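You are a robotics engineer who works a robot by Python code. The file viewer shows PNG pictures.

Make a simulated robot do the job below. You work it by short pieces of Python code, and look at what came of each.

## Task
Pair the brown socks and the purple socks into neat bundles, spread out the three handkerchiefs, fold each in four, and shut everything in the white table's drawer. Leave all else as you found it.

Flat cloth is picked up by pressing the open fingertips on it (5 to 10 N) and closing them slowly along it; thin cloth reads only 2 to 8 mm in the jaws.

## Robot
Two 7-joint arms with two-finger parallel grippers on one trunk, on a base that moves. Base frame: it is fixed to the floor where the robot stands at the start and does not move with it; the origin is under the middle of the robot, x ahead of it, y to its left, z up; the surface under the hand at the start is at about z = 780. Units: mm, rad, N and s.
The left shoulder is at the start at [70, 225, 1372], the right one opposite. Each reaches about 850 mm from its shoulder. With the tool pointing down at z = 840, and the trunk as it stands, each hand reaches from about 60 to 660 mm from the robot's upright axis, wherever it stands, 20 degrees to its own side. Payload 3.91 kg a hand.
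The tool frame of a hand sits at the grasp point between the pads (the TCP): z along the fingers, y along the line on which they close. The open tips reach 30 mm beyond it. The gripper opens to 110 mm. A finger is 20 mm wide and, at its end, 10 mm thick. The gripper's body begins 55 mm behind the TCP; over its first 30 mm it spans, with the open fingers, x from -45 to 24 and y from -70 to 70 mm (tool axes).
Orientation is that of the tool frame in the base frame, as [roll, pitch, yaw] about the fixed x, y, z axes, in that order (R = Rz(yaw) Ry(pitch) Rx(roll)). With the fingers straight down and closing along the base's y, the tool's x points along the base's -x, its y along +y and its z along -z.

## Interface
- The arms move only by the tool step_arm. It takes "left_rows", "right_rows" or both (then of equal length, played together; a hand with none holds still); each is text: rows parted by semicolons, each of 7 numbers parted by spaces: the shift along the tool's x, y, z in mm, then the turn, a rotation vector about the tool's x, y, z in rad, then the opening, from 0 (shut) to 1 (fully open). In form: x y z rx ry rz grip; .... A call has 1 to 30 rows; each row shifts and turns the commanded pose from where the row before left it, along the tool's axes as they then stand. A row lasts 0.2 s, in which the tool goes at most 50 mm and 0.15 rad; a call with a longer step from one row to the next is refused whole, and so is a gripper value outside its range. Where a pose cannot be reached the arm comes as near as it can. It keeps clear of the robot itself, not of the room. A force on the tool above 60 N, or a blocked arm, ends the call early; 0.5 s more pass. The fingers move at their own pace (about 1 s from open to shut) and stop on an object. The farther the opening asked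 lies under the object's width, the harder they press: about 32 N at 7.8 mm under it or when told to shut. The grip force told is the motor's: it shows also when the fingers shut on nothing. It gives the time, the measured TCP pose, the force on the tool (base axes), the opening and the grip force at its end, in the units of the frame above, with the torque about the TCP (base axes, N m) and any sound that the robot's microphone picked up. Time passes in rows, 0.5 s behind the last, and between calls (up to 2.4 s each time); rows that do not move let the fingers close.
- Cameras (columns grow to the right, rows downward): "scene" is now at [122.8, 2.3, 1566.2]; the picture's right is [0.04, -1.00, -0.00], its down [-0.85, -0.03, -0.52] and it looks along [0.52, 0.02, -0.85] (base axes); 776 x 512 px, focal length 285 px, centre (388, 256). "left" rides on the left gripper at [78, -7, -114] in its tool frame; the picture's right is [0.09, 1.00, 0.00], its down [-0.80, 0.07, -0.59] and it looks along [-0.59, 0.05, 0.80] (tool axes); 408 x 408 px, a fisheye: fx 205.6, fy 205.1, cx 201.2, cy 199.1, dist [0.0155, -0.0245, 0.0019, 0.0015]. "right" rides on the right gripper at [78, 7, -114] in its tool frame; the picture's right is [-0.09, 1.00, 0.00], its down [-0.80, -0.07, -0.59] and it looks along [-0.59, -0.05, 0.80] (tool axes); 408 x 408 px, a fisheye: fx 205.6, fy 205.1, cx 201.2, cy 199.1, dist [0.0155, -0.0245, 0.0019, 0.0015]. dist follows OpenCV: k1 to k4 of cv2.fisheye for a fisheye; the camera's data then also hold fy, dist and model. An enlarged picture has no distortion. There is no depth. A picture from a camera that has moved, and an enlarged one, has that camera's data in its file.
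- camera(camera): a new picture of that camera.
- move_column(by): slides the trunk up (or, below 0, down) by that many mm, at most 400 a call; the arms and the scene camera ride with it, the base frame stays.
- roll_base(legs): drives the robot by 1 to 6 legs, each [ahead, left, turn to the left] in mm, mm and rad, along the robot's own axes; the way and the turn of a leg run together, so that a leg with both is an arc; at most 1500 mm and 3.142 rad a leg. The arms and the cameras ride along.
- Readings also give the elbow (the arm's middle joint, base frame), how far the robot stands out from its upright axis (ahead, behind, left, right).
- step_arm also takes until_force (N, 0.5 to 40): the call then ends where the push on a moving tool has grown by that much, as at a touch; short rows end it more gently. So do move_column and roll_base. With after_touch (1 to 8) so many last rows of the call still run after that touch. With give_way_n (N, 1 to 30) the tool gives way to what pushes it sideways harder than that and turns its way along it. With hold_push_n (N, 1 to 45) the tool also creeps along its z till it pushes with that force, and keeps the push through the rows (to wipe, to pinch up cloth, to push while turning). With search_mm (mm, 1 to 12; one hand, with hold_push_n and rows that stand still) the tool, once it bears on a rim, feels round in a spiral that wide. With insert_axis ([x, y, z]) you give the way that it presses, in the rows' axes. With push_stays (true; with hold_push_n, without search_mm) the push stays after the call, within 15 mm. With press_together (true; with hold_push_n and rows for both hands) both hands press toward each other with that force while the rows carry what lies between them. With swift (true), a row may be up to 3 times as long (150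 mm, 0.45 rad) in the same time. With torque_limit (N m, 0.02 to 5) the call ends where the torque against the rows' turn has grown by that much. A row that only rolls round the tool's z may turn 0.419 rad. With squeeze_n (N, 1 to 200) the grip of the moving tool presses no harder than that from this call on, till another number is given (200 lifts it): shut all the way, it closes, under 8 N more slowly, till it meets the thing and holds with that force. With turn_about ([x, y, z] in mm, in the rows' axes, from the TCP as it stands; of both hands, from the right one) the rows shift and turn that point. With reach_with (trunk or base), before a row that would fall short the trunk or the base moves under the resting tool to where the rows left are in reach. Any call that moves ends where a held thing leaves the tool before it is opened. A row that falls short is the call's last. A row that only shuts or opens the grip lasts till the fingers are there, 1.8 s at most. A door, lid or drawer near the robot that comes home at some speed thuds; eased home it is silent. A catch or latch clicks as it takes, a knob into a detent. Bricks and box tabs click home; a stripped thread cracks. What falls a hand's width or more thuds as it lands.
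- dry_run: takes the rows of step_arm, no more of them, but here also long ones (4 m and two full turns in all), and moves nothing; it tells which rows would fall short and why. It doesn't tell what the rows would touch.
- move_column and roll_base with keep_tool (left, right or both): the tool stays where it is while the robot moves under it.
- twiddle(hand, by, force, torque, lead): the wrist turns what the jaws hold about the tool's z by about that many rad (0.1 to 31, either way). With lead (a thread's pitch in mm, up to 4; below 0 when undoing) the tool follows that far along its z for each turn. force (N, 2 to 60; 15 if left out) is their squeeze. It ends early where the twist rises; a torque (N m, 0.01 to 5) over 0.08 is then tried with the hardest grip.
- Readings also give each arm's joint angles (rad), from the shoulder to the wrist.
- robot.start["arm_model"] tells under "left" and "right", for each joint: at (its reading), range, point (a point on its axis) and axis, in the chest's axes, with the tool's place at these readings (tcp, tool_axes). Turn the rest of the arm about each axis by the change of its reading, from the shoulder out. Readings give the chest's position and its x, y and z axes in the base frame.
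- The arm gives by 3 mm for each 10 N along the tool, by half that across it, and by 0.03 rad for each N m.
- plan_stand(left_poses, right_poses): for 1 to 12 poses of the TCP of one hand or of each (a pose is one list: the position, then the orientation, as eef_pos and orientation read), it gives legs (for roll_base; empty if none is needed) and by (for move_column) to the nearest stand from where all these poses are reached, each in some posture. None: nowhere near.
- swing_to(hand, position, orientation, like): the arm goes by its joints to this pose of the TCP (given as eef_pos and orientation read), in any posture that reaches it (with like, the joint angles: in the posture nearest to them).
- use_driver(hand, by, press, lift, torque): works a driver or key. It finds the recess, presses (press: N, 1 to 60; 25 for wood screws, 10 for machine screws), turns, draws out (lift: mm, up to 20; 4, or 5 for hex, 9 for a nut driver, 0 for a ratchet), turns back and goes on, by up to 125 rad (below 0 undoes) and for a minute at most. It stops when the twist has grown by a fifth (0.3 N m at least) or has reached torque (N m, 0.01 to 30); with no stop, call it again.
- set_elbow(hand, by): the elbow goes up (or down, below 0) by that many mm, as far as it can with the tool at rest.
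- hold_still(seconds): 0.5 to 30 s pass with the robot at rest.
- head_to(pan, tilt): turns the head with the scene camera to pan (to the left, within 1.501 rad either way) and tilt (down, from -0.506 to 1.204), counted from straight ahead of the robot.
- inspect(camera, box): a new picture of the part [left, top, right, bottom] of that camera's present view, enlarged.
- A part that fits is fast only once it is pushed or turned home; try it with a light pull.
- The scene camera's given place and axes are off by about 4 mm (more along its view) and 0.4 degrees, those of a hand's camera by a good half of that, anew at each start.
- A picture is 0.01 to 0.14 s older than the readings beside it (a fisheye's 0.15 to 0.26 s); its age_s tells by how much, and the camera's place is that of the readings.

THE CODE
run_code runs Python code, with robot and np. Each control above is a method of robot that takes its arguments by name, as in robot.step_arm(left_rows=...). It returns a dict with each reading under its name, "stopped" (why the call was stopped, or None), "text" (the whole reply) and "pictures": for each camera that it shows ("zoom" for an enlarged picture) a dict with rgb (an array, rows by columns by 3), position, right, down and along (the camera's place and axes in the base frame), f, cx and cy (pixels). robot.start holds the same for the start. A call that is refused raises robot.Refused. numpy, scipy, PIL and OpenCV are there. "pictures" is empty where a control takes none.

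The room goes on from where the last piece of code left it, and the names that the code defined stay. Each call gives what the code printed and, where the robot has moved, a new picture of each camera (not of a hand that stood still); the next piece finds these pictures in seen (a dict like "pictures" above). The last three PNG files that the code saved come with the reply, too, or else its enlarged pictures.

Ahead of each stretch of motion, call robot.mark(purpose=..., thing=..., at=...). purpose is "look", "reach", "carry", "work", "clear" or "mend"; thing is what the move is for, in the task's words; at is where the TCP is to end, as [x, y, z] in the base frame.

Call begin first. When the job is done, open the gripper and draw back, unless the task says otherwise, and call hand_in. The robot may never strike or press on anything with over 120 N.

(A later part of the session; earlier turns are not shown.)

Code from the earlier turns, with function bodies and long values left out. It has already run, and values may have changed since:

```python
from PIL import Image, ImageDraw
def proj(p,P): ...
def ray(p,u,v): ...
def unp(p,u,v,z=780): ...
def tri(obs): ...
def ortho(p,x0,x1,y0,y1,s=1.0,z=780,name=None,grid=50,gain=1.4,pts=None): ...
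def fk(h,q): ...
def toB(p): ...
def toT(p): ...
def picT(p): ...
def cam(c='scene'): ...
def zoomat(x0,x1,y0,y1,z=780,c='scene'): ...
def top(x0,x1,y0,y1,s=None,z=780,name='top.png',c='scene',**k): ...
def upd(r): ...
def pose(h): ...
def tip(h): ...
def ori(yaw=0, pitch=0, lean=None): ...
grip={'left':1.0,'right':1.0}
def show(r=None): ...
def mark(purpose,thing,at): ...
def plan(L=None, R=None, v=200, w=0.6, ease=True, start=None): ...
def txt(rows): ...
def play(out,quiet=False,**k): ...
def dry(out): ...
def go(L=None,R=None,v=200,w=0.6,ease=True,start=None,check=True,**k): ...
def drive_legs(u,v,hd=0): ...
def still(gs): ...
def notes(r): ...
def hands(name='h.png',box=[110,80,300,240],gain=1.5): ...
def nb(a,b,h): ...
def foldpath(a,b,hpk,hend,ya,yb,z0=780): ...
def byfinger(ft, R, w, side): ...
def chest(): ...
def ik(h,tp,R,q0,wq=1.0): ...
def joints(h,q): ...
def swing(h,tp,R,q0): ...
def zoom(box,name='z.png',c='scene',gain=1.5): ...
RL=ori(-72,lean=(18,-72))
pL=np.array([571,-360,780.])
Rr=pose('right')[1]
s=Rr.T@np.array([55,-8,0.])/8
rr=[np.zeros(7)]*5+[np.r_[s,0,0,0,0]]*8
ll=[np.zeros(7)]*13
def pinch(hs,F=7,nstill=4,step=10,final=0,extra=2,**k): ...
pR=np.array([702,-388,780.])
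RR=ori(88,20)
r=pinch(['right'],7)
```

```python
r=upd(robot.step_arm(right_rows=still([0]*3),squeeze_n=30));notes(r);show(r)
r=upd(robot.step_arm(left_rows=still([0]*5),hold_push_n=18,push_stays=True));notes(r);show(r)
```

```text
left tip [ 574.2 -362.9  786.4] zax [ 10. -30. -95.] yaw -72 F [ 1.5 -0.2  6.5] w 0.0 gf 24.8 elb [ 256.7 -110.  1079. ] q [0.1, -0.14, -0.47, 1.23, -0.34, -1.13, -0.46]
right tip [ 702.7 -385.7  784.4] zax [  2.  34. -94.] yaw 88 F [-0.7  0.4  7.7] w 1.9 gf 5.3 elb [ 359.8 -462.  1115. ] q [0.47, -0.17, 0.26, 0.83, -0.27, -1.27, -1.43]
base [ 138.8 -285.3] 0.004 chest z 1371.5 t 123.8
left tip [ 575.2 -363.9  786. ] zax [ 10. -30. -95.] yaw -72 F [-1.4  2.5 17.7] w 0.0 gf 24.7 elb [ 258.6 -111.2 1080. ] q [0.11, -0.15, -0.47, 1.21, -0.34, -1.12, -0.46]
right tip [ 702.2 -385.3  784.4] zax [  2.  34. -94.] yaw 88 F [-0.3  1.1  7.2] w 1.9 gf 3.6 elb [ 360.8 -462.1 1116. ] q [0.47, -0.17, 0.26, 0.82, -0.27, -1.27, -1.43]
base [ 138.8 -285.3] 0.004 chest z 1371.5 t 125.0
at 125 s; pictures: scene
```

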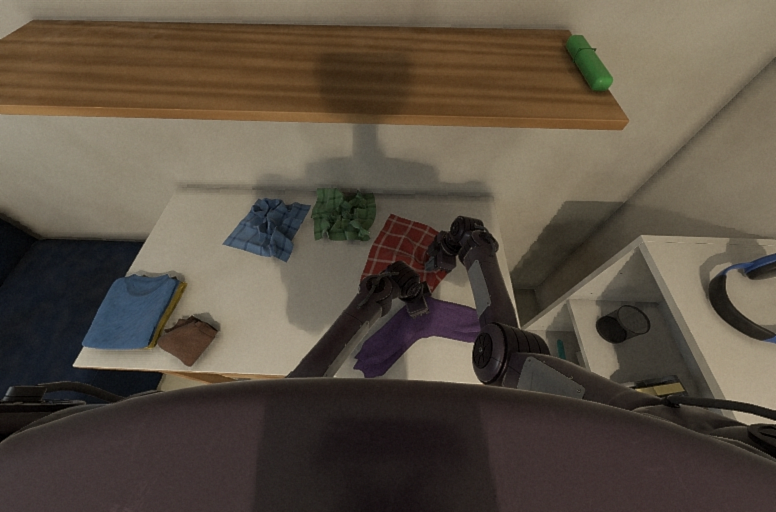

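```python
r=upd(robot.step_arm(right_rows=still([0.039,0,0]),squeeze_n=200));notes(r);show(r)
```

```text
left tip [ 575.3 -364.2  786. ] zax [ 10. -30. -95.] yaw -72 F [-1.5  2.6 17.3] w 0.0 gf 25.6 elb [ 258.6 -111.2 1080. ] q [0.11, -0.15, -0.47, 1.22, -0.34, -1.12, -0.46]
right tip [ 702.1 -385.   784.6] zax [  1.  34. -94.] yaw 88 F [ 1.  -0.2  2.8] w 1.6 gf 31.9 elb [ 361.8 -462.2 1116. ] q [0.47, -0.17, 0.26, 0.82, -0.27, -1.27, -1.43]
base [ 138.8 -285.3] 0.004 chest z 1371.5 t 127.3
at 127 s; pictures: scene
```

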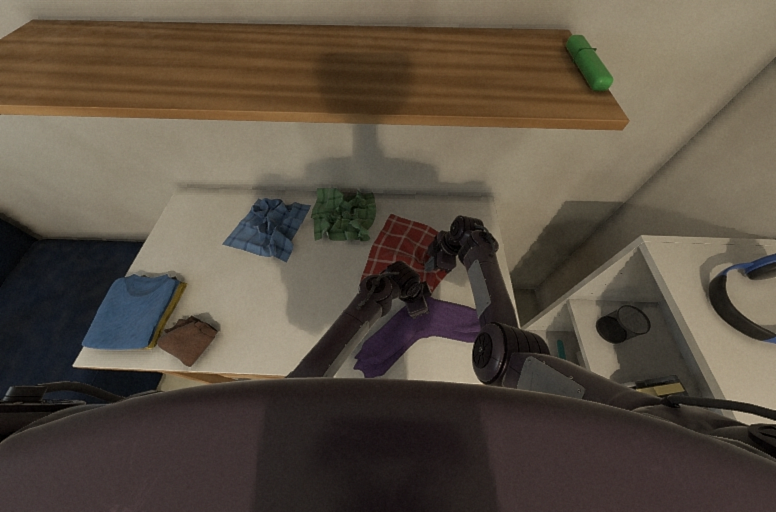

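```python
p=tip('right')
mark('mend','red handkerchief',p+[60,-8,45])
r=go(R=[(p+[4,0,10],ori(88,20,lean=(2,0))),(p+[60,-8,16],ori(88,16,lean=(16,0)))],v=30,until_force=14);show(r)
hands(box=[100,60,408,280])
```

```text
> stopped in row 10 (right hand): the force on the tool changed by as much as was asked; the commanded pose now lies on the row's line, as far along as the tool got
STOPPED stopped in row 10 (right hand): the force on the tool changed by as much as was asked; the commanded pose now lies on the row's line, as far along as the tool got
STOPPED stopped in row 10 (right hand): the force on the tool changed by as much as was asked; the commanded pose now lies on the row's line, as far along as the tool got
left tip [ 581.1 -366.6  786.1] zax [ 12. -31. -94.] yaw -72 F [ 8.9  0.2 19.6] w 0.0 gf 24.3 elb [ 260.7 -110.4 1080. ] q [0.12, -0.14, -0.48, 1.21, -0.33, -1.1, -0.47]
right tip [ 719.8 -386.   793.2] zax [ 13.  31. -94.] yaw 88 F [-4.6  3.9  0.9] w 1.9 gf 32.0 elb [ 345.7 -462.4 1107. ] q [0.41, -0.17, 0.19, 0.93, -0.28, -1.19, -1.42]
base [ 138.9 -285.3] 0.004 chest z 1371.5 t 129.8
at 130 s; pictures: scene, right, left, h.png
```

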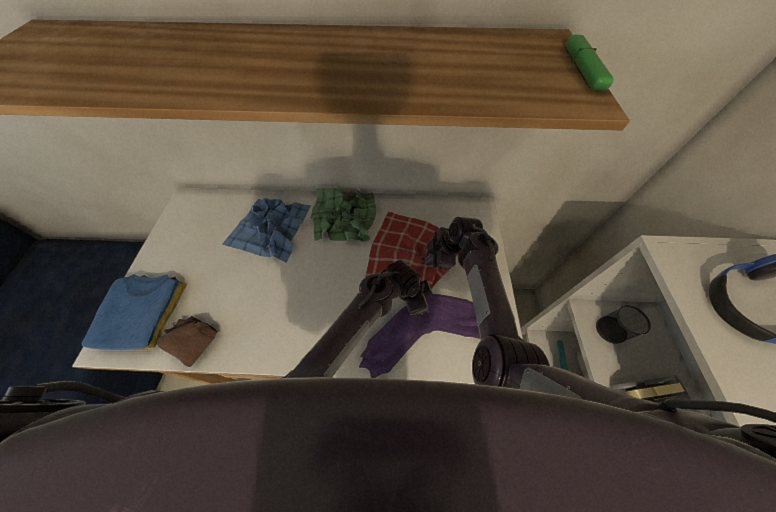

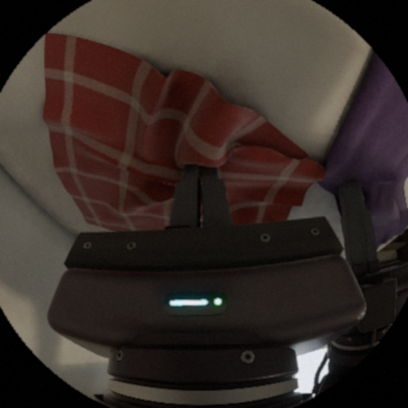

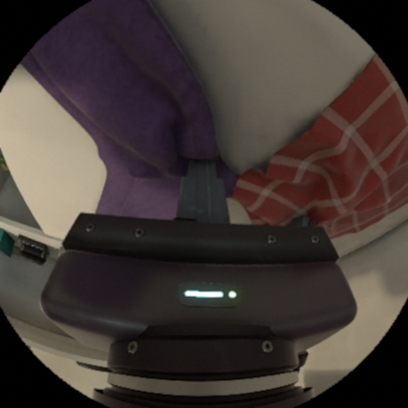

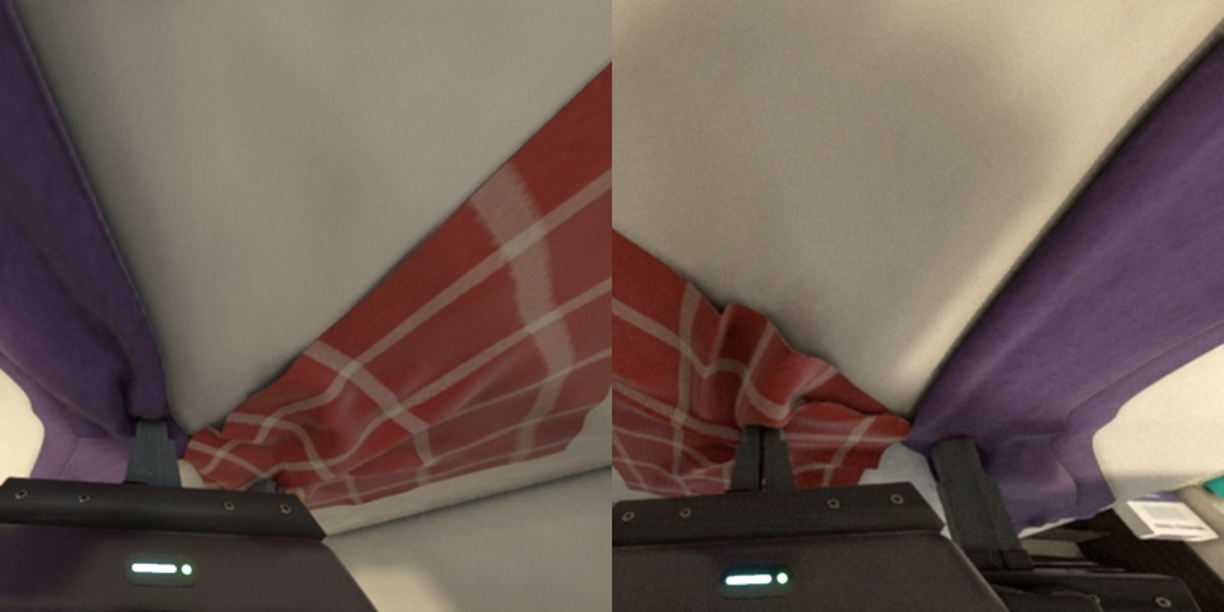

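```python
zoom([290,145,360,205],c='right',gain=2.5,name='b.png');zoom([205,150,275,220],c='left',gain=2.2,name='c.png')
Image.fromarray(np.hstack([np.array(Image.open('b.png')),np.array(Image.open('c.png'))])).resize((1400,700),Image.LANCZOS).save('b.png')
pz=zoom([385,255,475,325],gain=1.8,name='a.png')
```

```text
at 130 s; pictures: c.png, b.png, a.png
```

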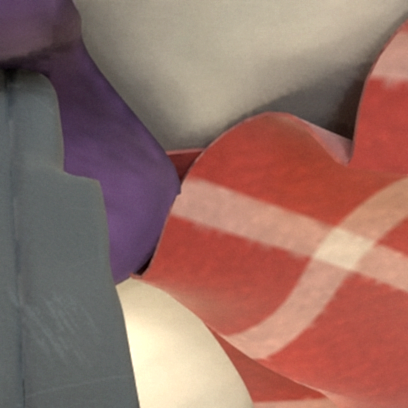

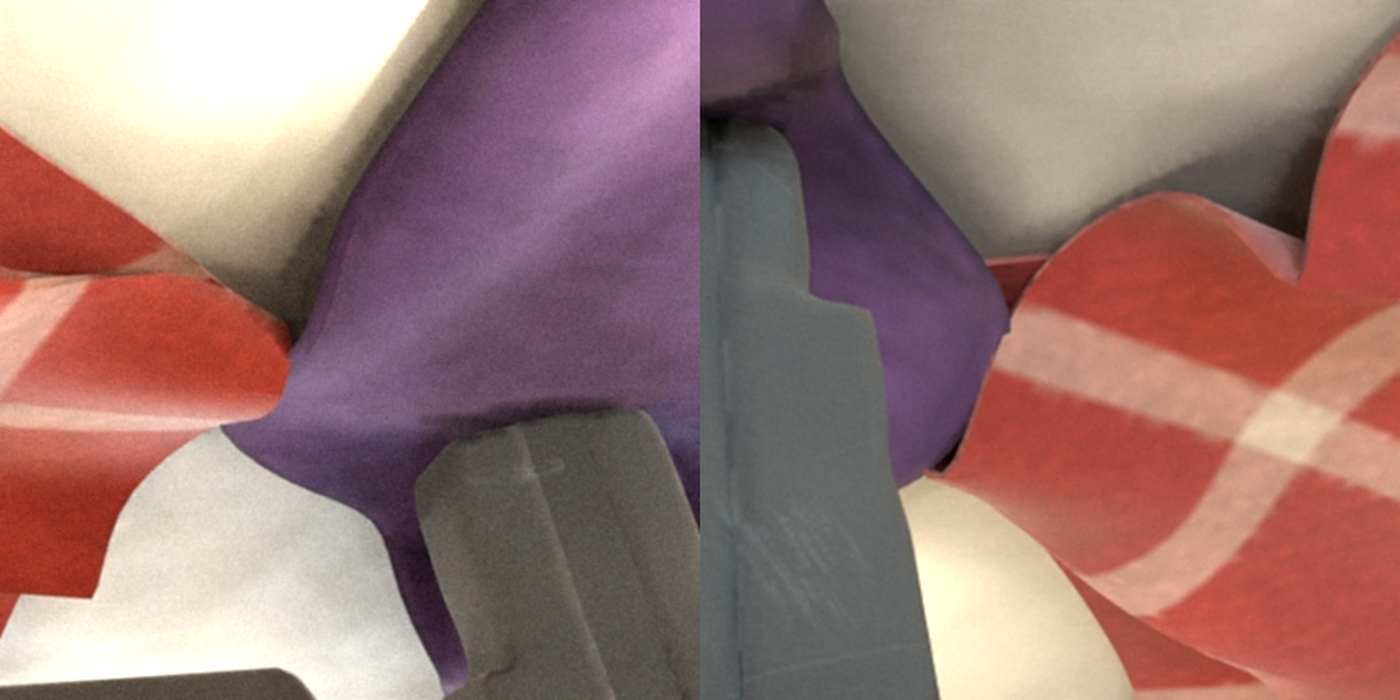

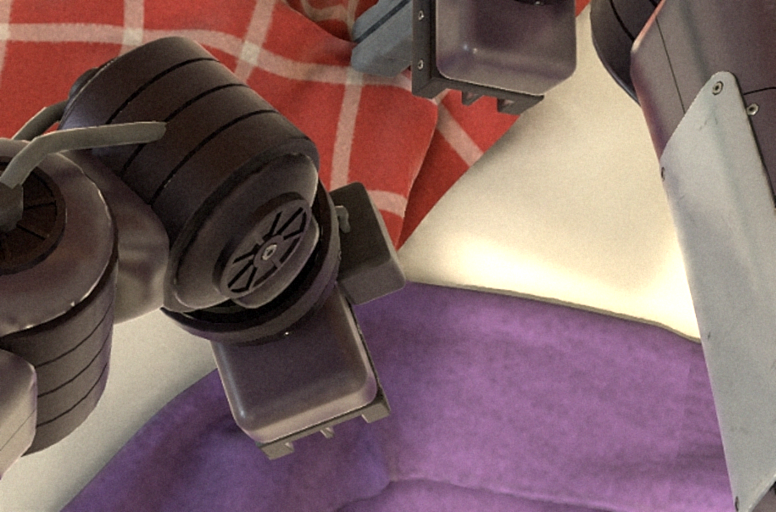

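```python
r=upd(robot.step_arm(left_rows=still([0]*6),hold_push_n=34,push_stays=True));notes(r);show(r)
p=tip('right')
r=go(R=[(p+[45,-6,3],ori(88,16,lean=(16,0)))],v=15,until_force=22);show(r)
zoom([290,145,380,215],c='right',gain=2.5,name='b.png');zoom([205,140,300,230],c='left',gain=2.2,name='c.png')
Image.fromarray(np.hstack([np.array(Image.open('b.png')),np.array(Image.open('c.png'))])).resize((1400,700),Image.LANCZOS).save('b.png')
```

```text
left tip [ 581.5 -366.9  785.9] zax [ 12. -31. -94.] yaw -72 F [ 3.7  5.  33.7] w 0.0 gf 24.9 elb [ 263.6 -111.7 1081. ] q [0.13, -0.15, -0.48, 1.19, -0.32, -1.1, -0.46]
right tip [ 719.4 -385.3  793.9] zax [ 14.  31. -94.] yaw 88 F [-4.9  3.5  2.3] w 1.6 gf 31.8 elb [ 346.7 -462.6 1108. ] q [0.41, -0.16, 0.19, 0.92, -0.28, -1.19, -1.42]
base [ 138.8 -285.3] 0.004 chest z 1371.5 t 131.4
  > stopped in row 15 (right hand): the force on the tool changed by as much as was asked; the commanded pose now lies on the row's line, as far along as the tool got
STOPPED stopped in row 15 (right hand): the force on the tool changed by as much as was asked; the commanded pose now lies on the row's line, as far along as the tool got
STOPPED stopped in row 15 (right hand): the force on the tool changed by as much as was asked; the commanded pose now lies on the row's line, as far along as the tool got
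left tip [ 590.2 -372.7  786.1] zax [ 15. -32. -94.] yaw -71 F [16.7 -0.4 38.9] w 0.0 gf 24.5 elb [ 268.6 -112.2 1082. ] q [0.14, -0.15, -0.49, 1.17, -0.31, -1.06, -0.47]
right tip [ 735.2 -384.7  788.3] zax [ 17.  30. -94.] yaw 89 F [-10.8   3.3  -0.3] w 1.9 gf 31.9 elb [ 358.2 -467.8 1113. ] q [0.45, -0.14, 0.16, 0.84, -0.27, -1.1, -1.42]
base [ 139.1 -285.3] 0.004 chest z 1371.7 t 135.1
at 135 s; pictures: scene, right, left, c.png, b.png
```

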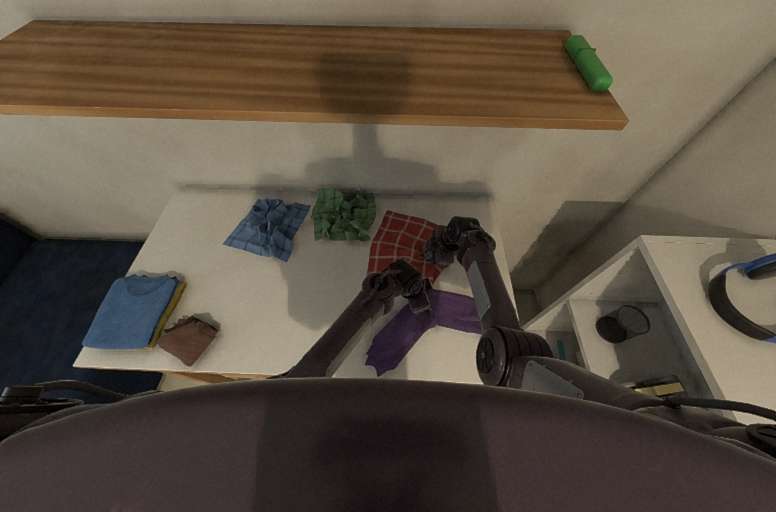

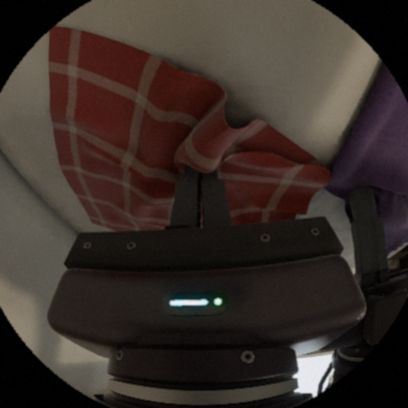

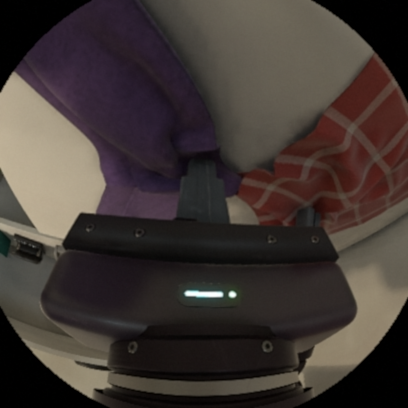

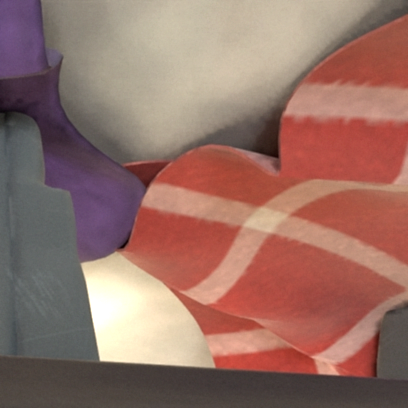

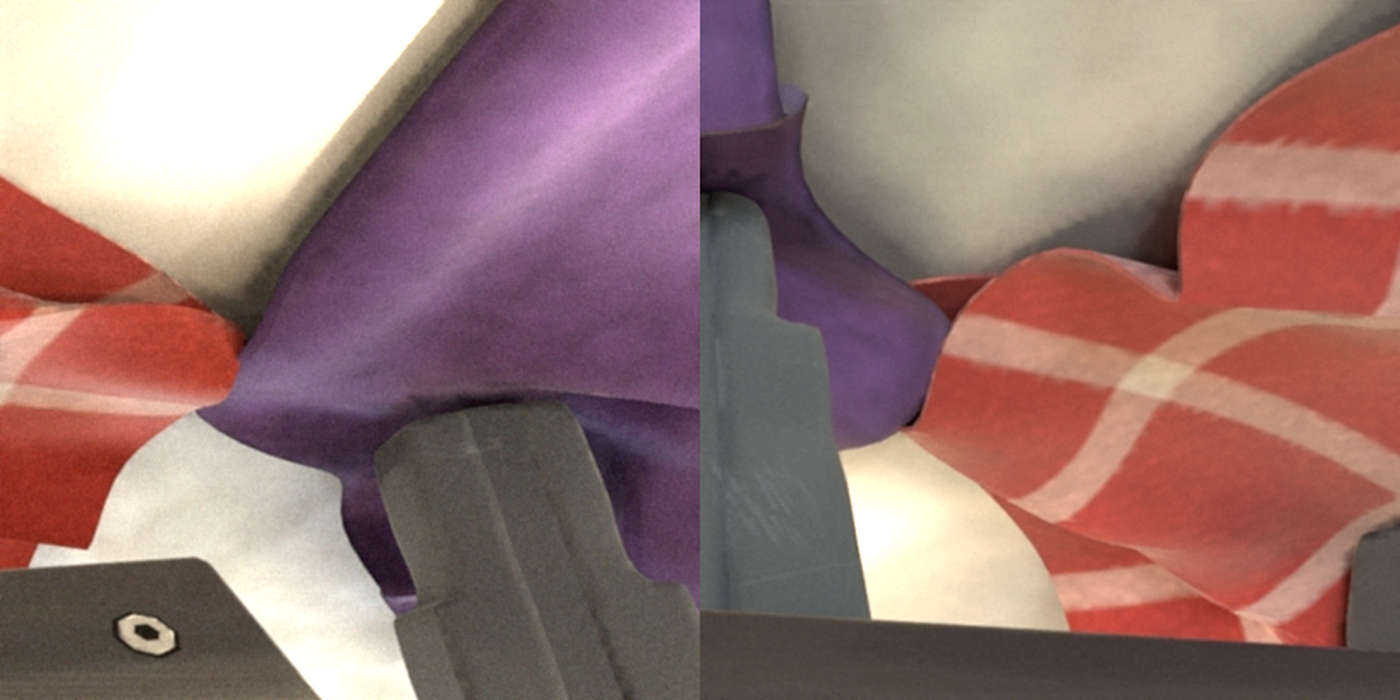

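```python
p=tip('right')
mark('mend','red handkerchief',[592,-540,835])
r=go(R=[([715,-392,800],ori(88,18,lean=(8,0))),([685,-445,806],ori(80,20)),([640,-470,808],ori(70,20)),([612,-476,806],ori(65,20))],v=80)
r=upd(robot.step_arm(left_rows=still([0]*4),hold_push_n=18,push_stays=True));notes(r);show(r)
zoom([250,100,408,260],c='right',gain=2.2,name='b0.png')
r=go(R=[([596,-550,802],)],v=25,until_force=9);show(r)
hands(box=[100,60,408,280])
top(370,900,-640,-140,name='a.png')
```

```text
left tip [ 580.2 -370.6  786. ] zax [ 12. -31. -94.] yaw -72 F [ 7.  -5.8 22.5] w 0.0 gf 25.0 elb [ 261.6 -111.5 1081. ] q [0.12, -0.15, -0.48, 1.2, -0.33, -1.09, -0.46]
right tip [ 618.6 -477.9  803.6] zax [ 17.  31. -94.] yaw 65 F [0.5 2.2 1.5] w 1.6 gf 32.5 elb [ 252.4 -479.6 1076. ] q [0.08, -0.12, 0.41, 1.38, -0.83, -1.28, -0.72]
base [ 138.8 -285.4] 0.004 chest z 1372.0 t 140.5
  > stopped in row 10 (right hand): the force on the tool changed by as much as was asked; the commanded pose now lies on the row's line, as far along as the tool got
STOPPED stopped in row 10 (right hand): the force on the tool changed by as much as was asked; the commanded pose now lies on the row's line, as far along as the tool got
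STOPPED stopped in row 10 (right hand): the force on the tool changed by as much as was asked; the commanded pose now lies on the row's line, as far along as the tool got
left tip [ 577.6 -371.3  786.1] zax [ 11. -32. -94.] yaw -72 F [ 2.6 -8.3 21.7] w 0.0 gf 24.7 elb [ 260.5 -112.4 1081. ] q [0.12, -0.15, -0.47, 1.2, -0.34, -1.09, -0.46]
right tip [ 606.  -506.3  802.5] zax [ 17.  33. -93.] yaw 65 F [-0.2  9.1  0.8] w 1.9 gf 31.7 elb [ 255.3 -479.9 1077. ] q [0.09, -0.13, 0.54, 1.37, -0.94, -1.3, -0.74]
base [ 138.8 -285.4] 0.004 chest z 1372.3 t 143.1
at 143 s; pictures: scene, right, left, b0.png, h.png, a.png
```

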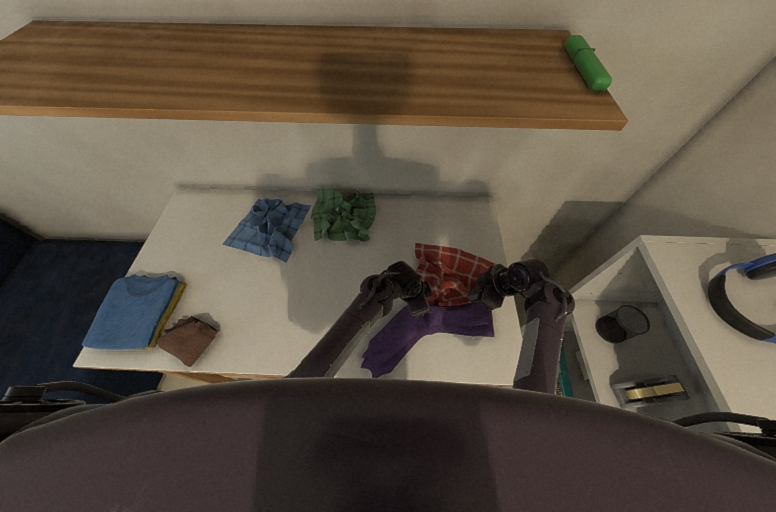

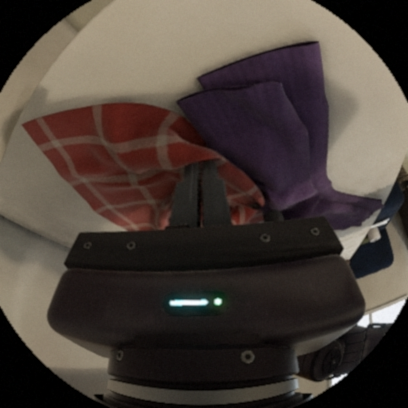

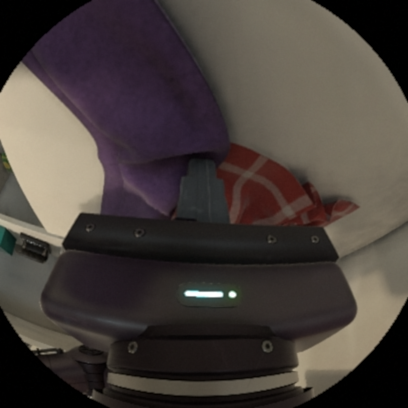

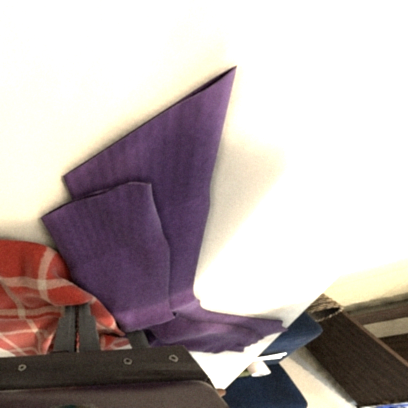

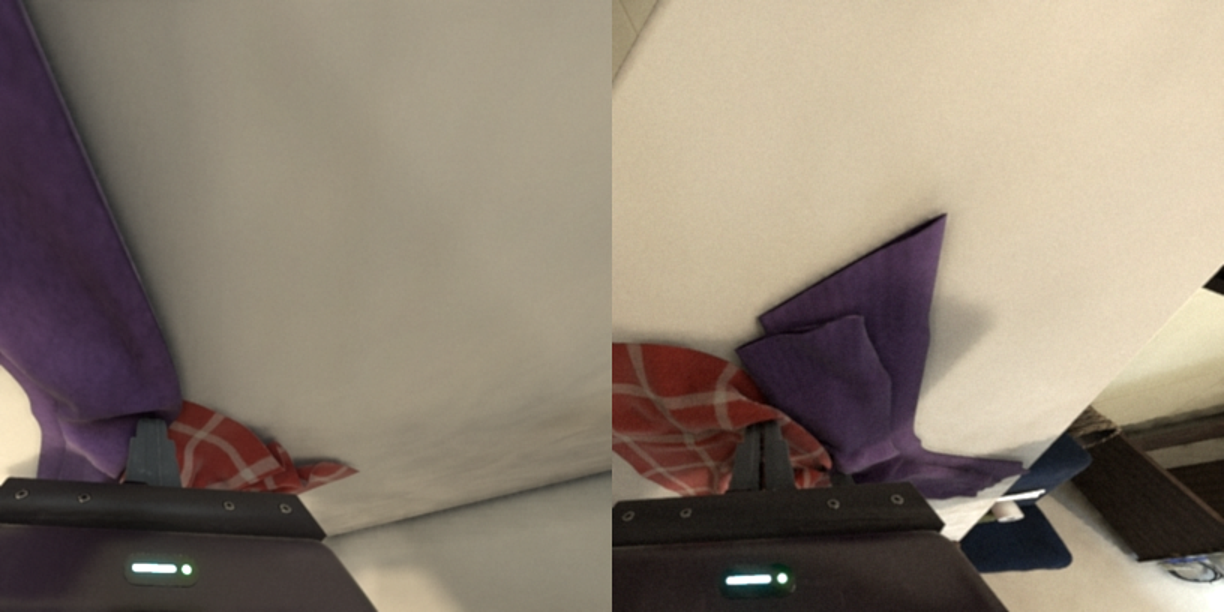

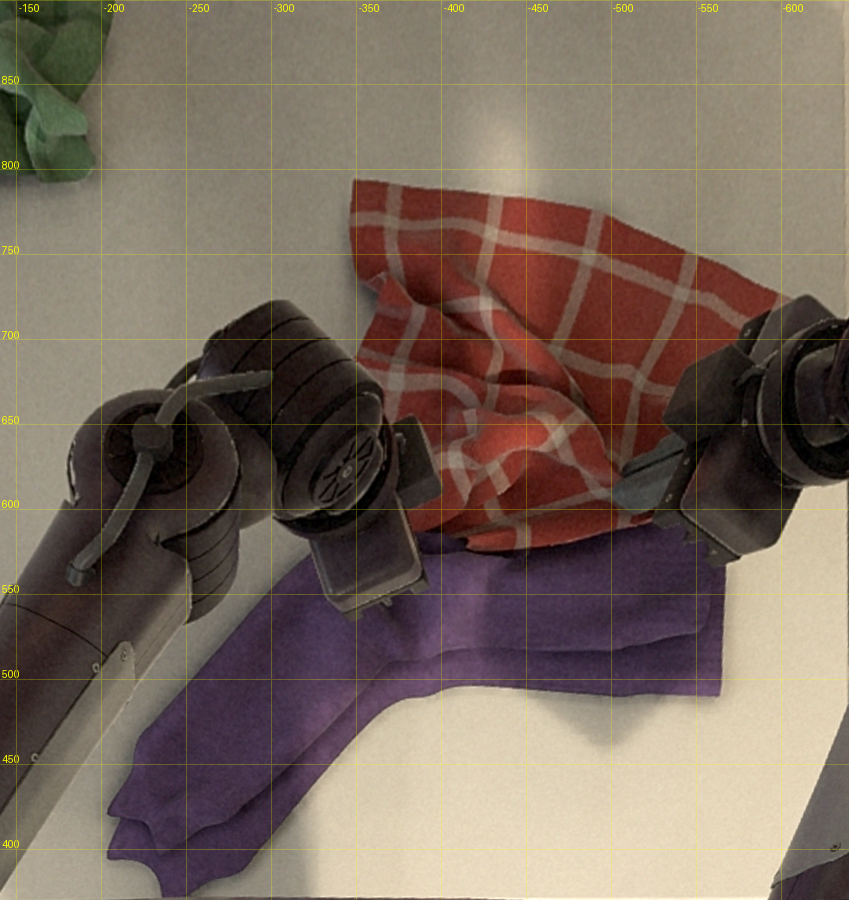

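```python
mark('mend','red handkerchief',[712,-345,825])
r=go(R=[([650,-462,822],ori(70,20)),([700,-410,818],ori(82,20)),([712,-372,800],ori(88,20)),([712,-352,792],ori(90,20),0)],v=90)
mark('clear','red handkerchief',[660,-480,890])
r=go(R=[([712,-352,792],None,34),([708,-365,835],None,42),([610,-490,860],ori(50,8),42),([545,-535,850],ori(0,0),42)],
     L=[(tip('left')+[0,0,2],None,0),(tip('left')+[-5,8,45],None,20),([490,-270,855],ori(-60,0),42),([432,-238,840],ori(-50,0),42)],v=[10,100,160,160]);show(r)
top(370,950,-640,-140,name='a.png');hands(box=[60,40,340,260])
```

```text
left tip [ 427.7 -234.4  833. ] zax [  -2.    1. -100.] yaw -50 F [ 1.9 -0.1  0.7] w 41.9 gf 0.1 elb [ 148.3  -14.9 1081. ] q [-0.26, 0.18, -0.61, 1.86, -0.17, -1.57, -0.08]
right tip [ 543.9 -533.3  848.8] zax [   0.    1. -100.] yaw -0 F [ 0.2 -0.6 -1.2] w 41.5 gf 0.1 elb [ 185.2 -496.5 1073. ] q [-0.15, -0.05, 0.17, 1.77, -0.32, -1.61, 0.15]
base [ 138.8 -285.3] 0.004 chest z 1372.2 t 151.6
at 152 s; pictures: scene, right, left, a.png, h.png
```

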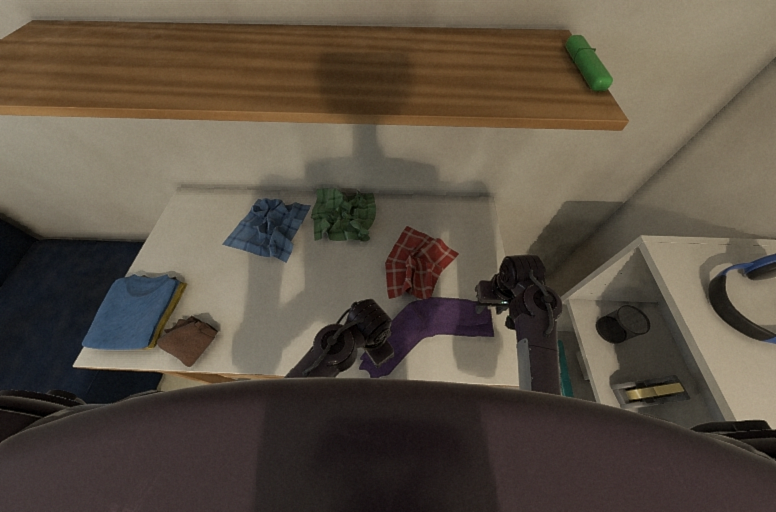

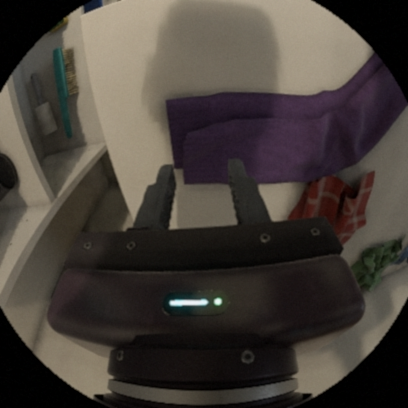

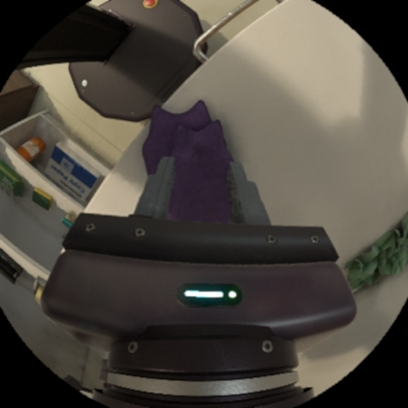

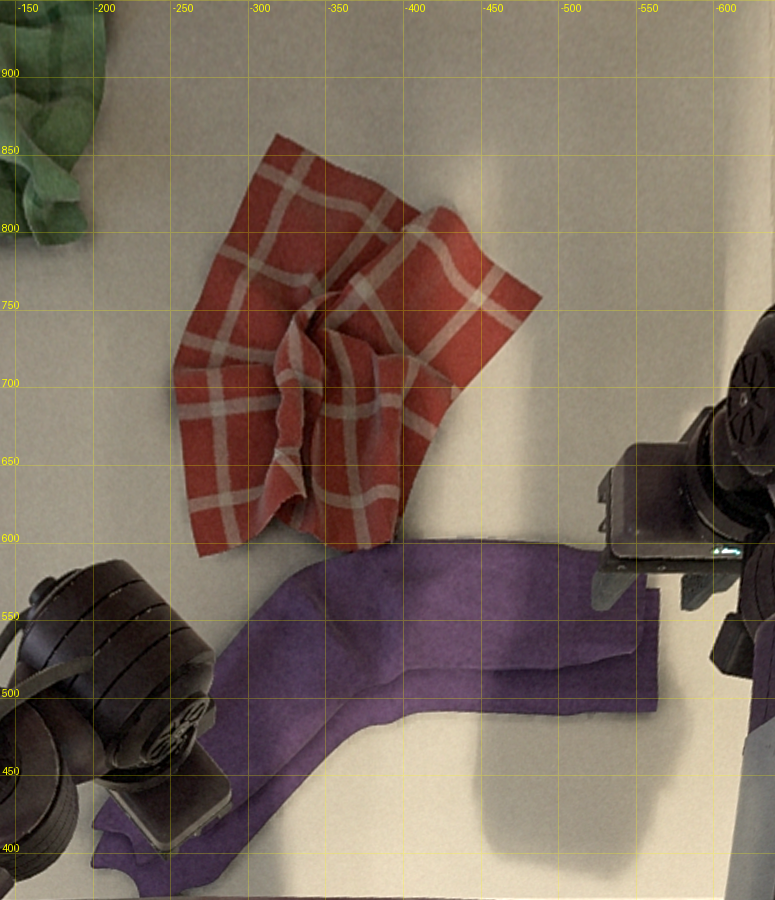

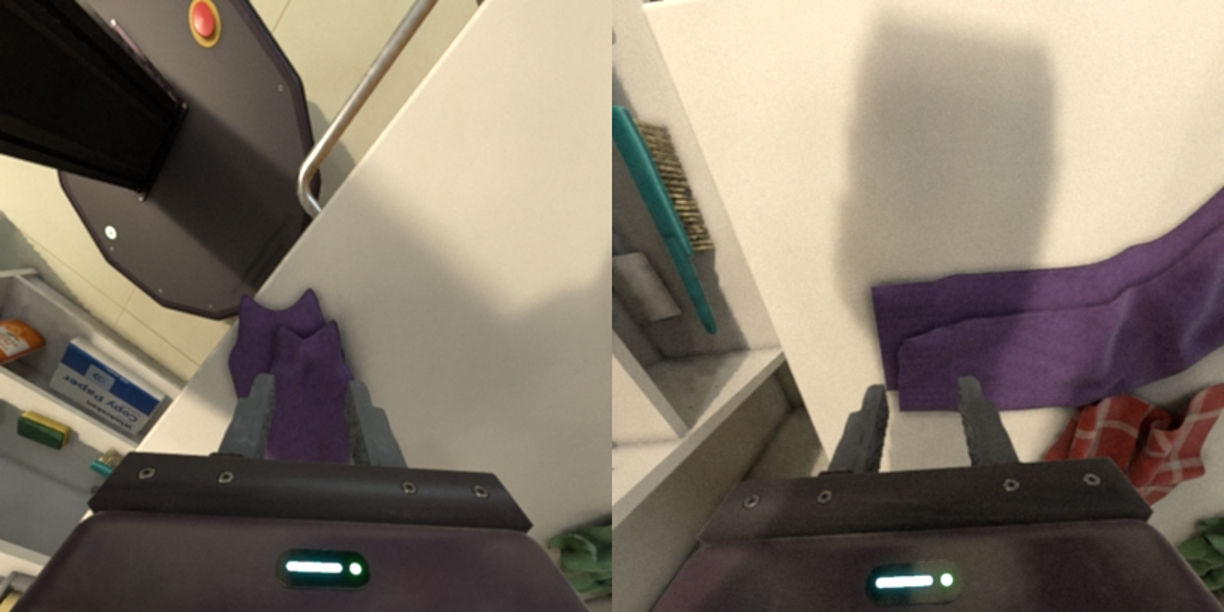

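```python
def pinch(hs,F=7,nstill=4,step=10,**k):
    rows={}
    n=max(int(np.ceil((grip[h]*110-4.3)/step)) for h in hs)
    for h in hs:
        g=grip[h]; gs=[g]*nstill+list(np.linspace(g,4.3/110,n+1)[1:])+[0,0]
        rows[h+'_rows']=still(gs); grip[h]=0.
    r=upd(robot.step_arm(**rows,hold_push_n=F,**k));notes(r);return r
gL=np.array([429,-243,780.])
mark('reach','purple socks',gL+[0,0,35])
r=go(L=[(gL+[0,2,25],ori(30),42),(gL+[0,0,10],ori(42),42)],v=60,w=0.7)
r=pinch(['left'],8,step=12);show(r)
top(370,700,-600,-160,name='a.png');zoom([70,60,340,260],c='left',gain=1.8)
```

```text
left tip [ 430.4 -244.1  784. ] zax [   1.   -0. -100.] yaw 42 F [2.1 0.6 8.6] w 4.3 gf 31.6 elb [ 149.5  -41.2 1078. ] q [-0.25, 0.1, -0.73, 1.68, 0.56, -1.39, 0.9]
right tip [ 543.7 -533.6  849. ] zax [   0.    1. -100.] yaw -0 F [ 0.5 -0.5 -1.3] w 41.5 gf 0.0 elb [ 186.2 -496.7 1073. ] q [-0.14, -0.05, 0.17, 1.77, -0.32, -1.62, 0.15]
base [ 138.8 -285.3] 0.004 chest z 1372.2 t 158.0
at 158 s; pictures: scene, left, a.png, z.png
```

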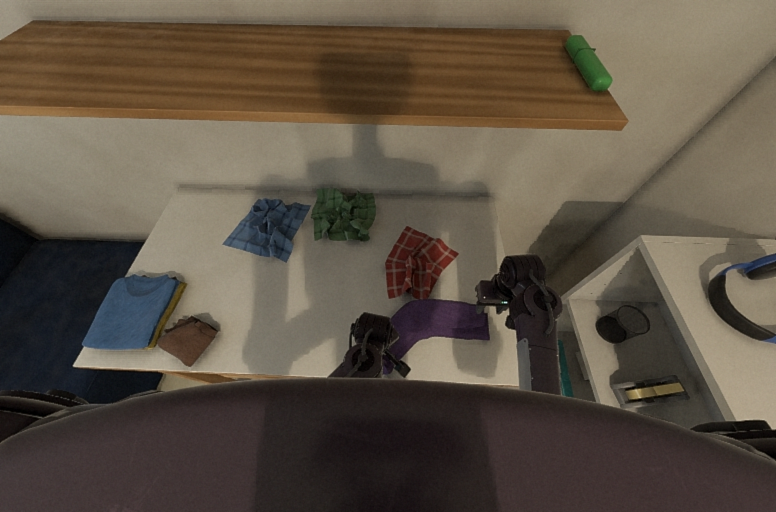

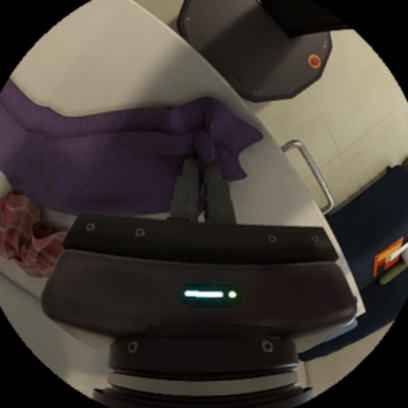

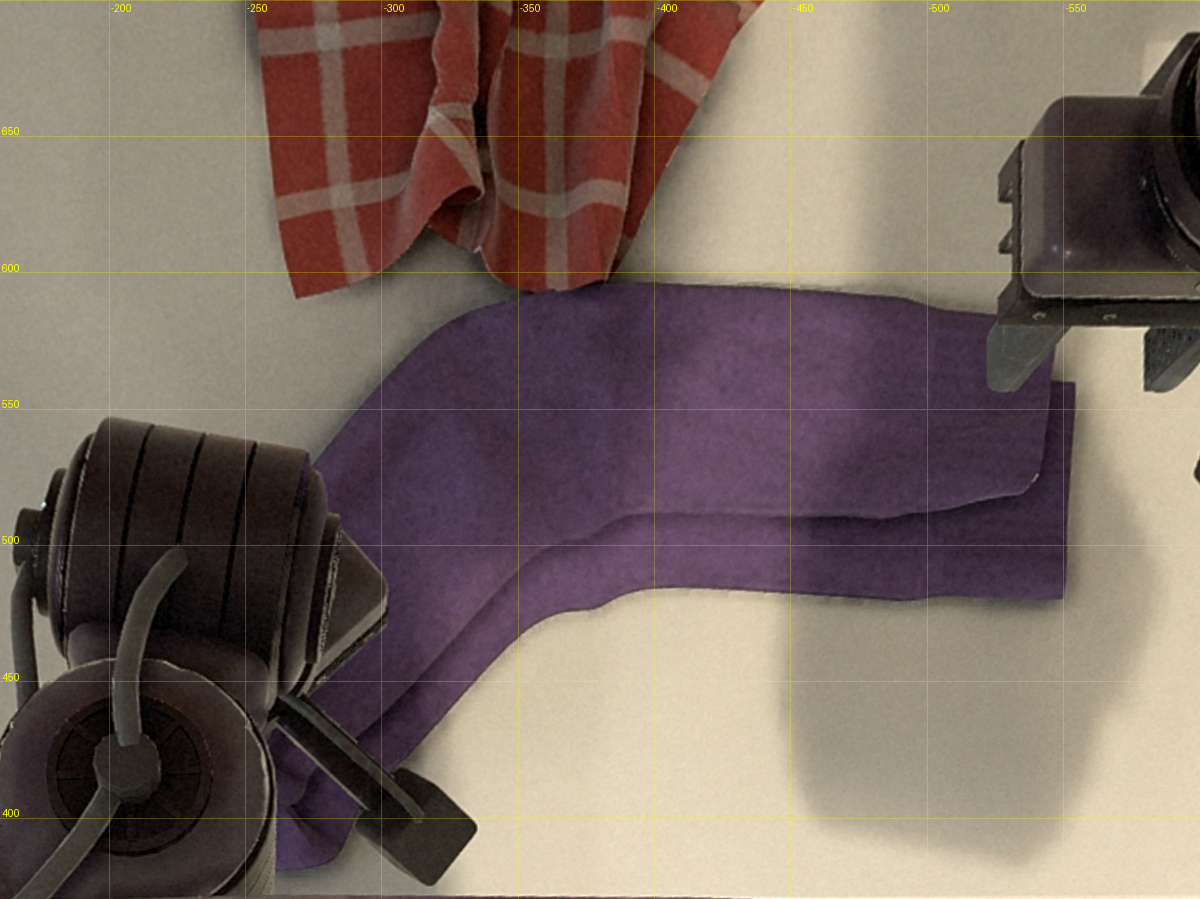

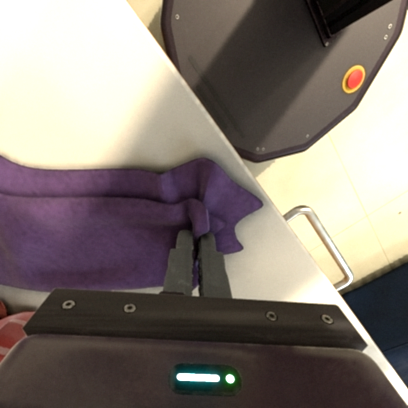

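```python
tg=np.array([500,-346,780.])
mark('work','purple socks',tg+[0,0,55])
r=go(L=foldpath(tip('left'),tg,66,25,42,28),v=75);show(r)
top(370,700,-600,-160,name='a.png');zoom([70,60,340,260],c='left',gain=1.8)
```

```text
left tip [ 499.4 -344.5  801.8] zax [  -0.    0. -100.] yaw 28 F [0.  0.1 0.8] w 4.0 gf 32.2 elb [ 237.6 -109.9 1078. ] q [0.05, -0.12, -0.82, 1.35, 0.46, -1.47, 0.86]
right tip [ 543.9 -533.7  848.9] zax [   0.    1. -100.] yaw -0 F [ 0.6 -0.4 -1.5] w 41.5 gf 0.1 elb [ 185.2 -496.5 1073. ] q [-0.15, -0.05, 0.17, 1.77, -0.32, -1.62, 0.15]
base [ 138.8 -285.3] 0.004 chest z 1372.2 t 161.6
at 162 s; pictures: scene, left, a.png, z.png
```

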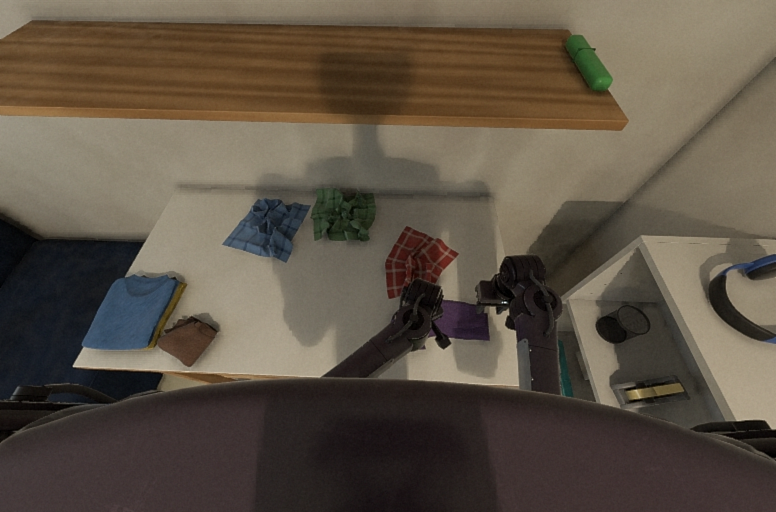

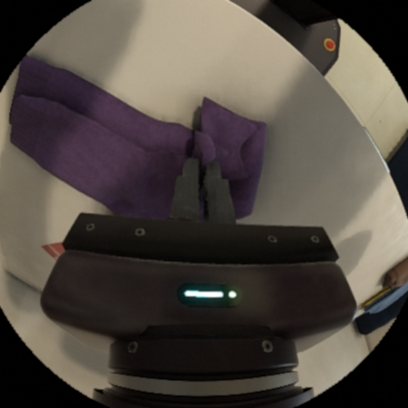

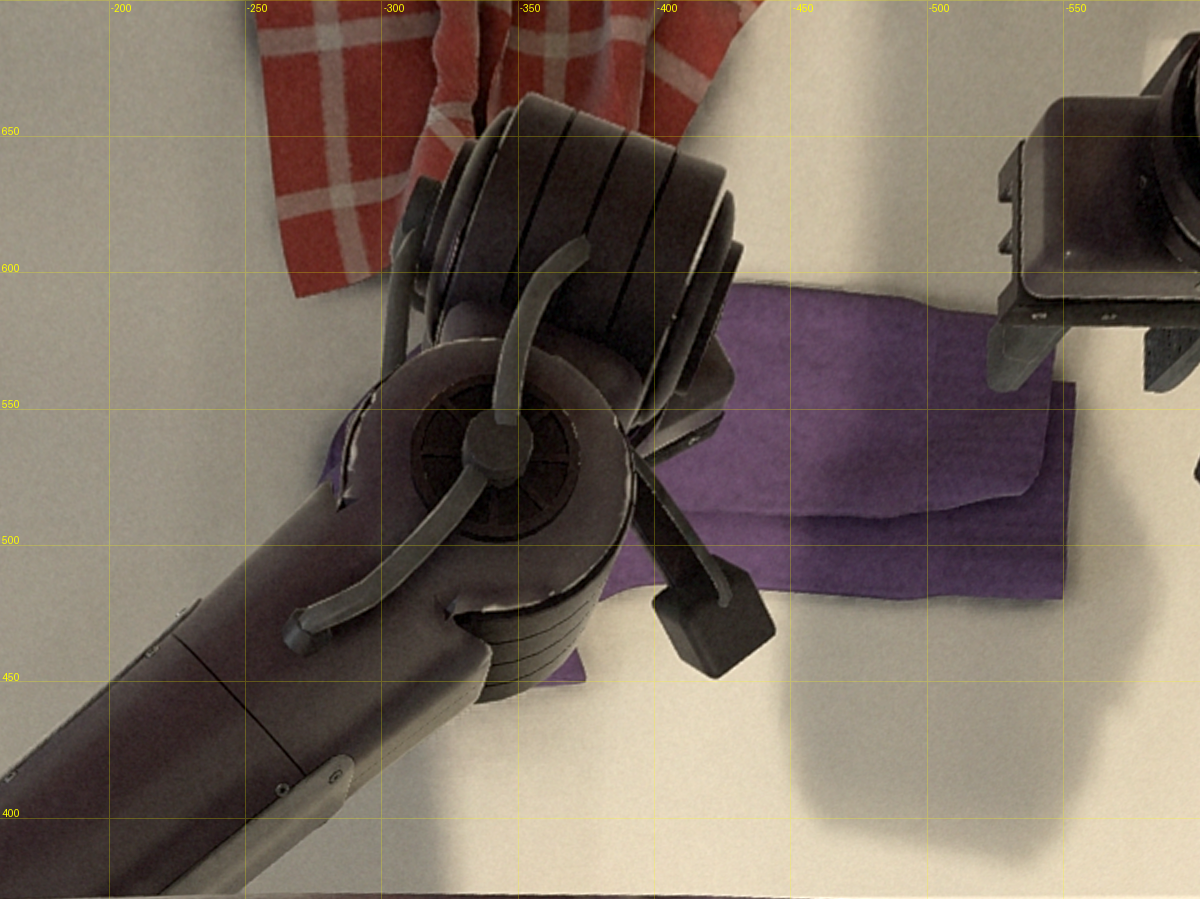

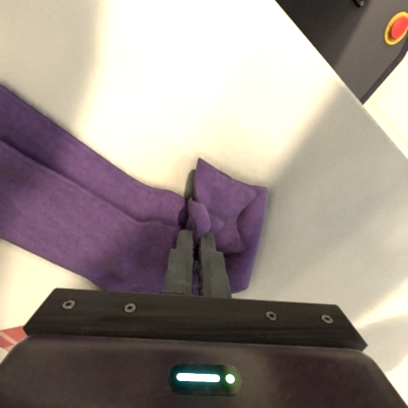

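```python
tg=np.array([512,-342,780.]);d=np.array([0.47,-0.883,0])
r=go(L=[(tg+[0,0,24],ori(30),0),(tg+[0,0,23],None,88)],v=40)
zoom([70,60,340,260],c='left',gain=1.6,name='z0.png')
A0=tg-d*49;W=[]
for f,hh in ((0.15,18),(0.5,18),(0.75,19),(1.0,19)):
    Rr=ori(30,lean=(28*f,-62)); w=88-40*f; W.append((byfinger(A0+d*108*f+[0,0,hh],Rr,w,1),Rr,w))
mark('work','purple socks',W[-1][0]-30*W[-1][1][:,2])
r=go(L=W,v=60);show(r)
top(370,700,-600,-160,name='a.png');zoom([110,60,380,260],c='left',gain=1.6)
```

```text
left tip [ 552.1 -415.9  812.4] zax [ 22. -41. -89.] yaw 30 F [-0.6  1.5 -1.3] w 47.7 gf 0.0 elb [ 223.7 -108.4 1076. ] q [-0.0, -0.13, -0.59, 1.36, -0.22, -0.99, 1.3]
right tip [ 544.1 -533.6  849. ] zax [   0.    1. -100.] yaw -0 F [ 0.9  0.7 -0.6] w 41.5 gf 0.0 elb [ 185.2 -496.5 1073. ] q [-0.15, -0.05, 0.17, 1.77, -0.32, -1.62, 0.15]
base [ 138.8 -285.3] 0.004 chest z 1372.3 t 166.3
at 166 s; pictures: scene, left, z0.png, a.png, z.png
```

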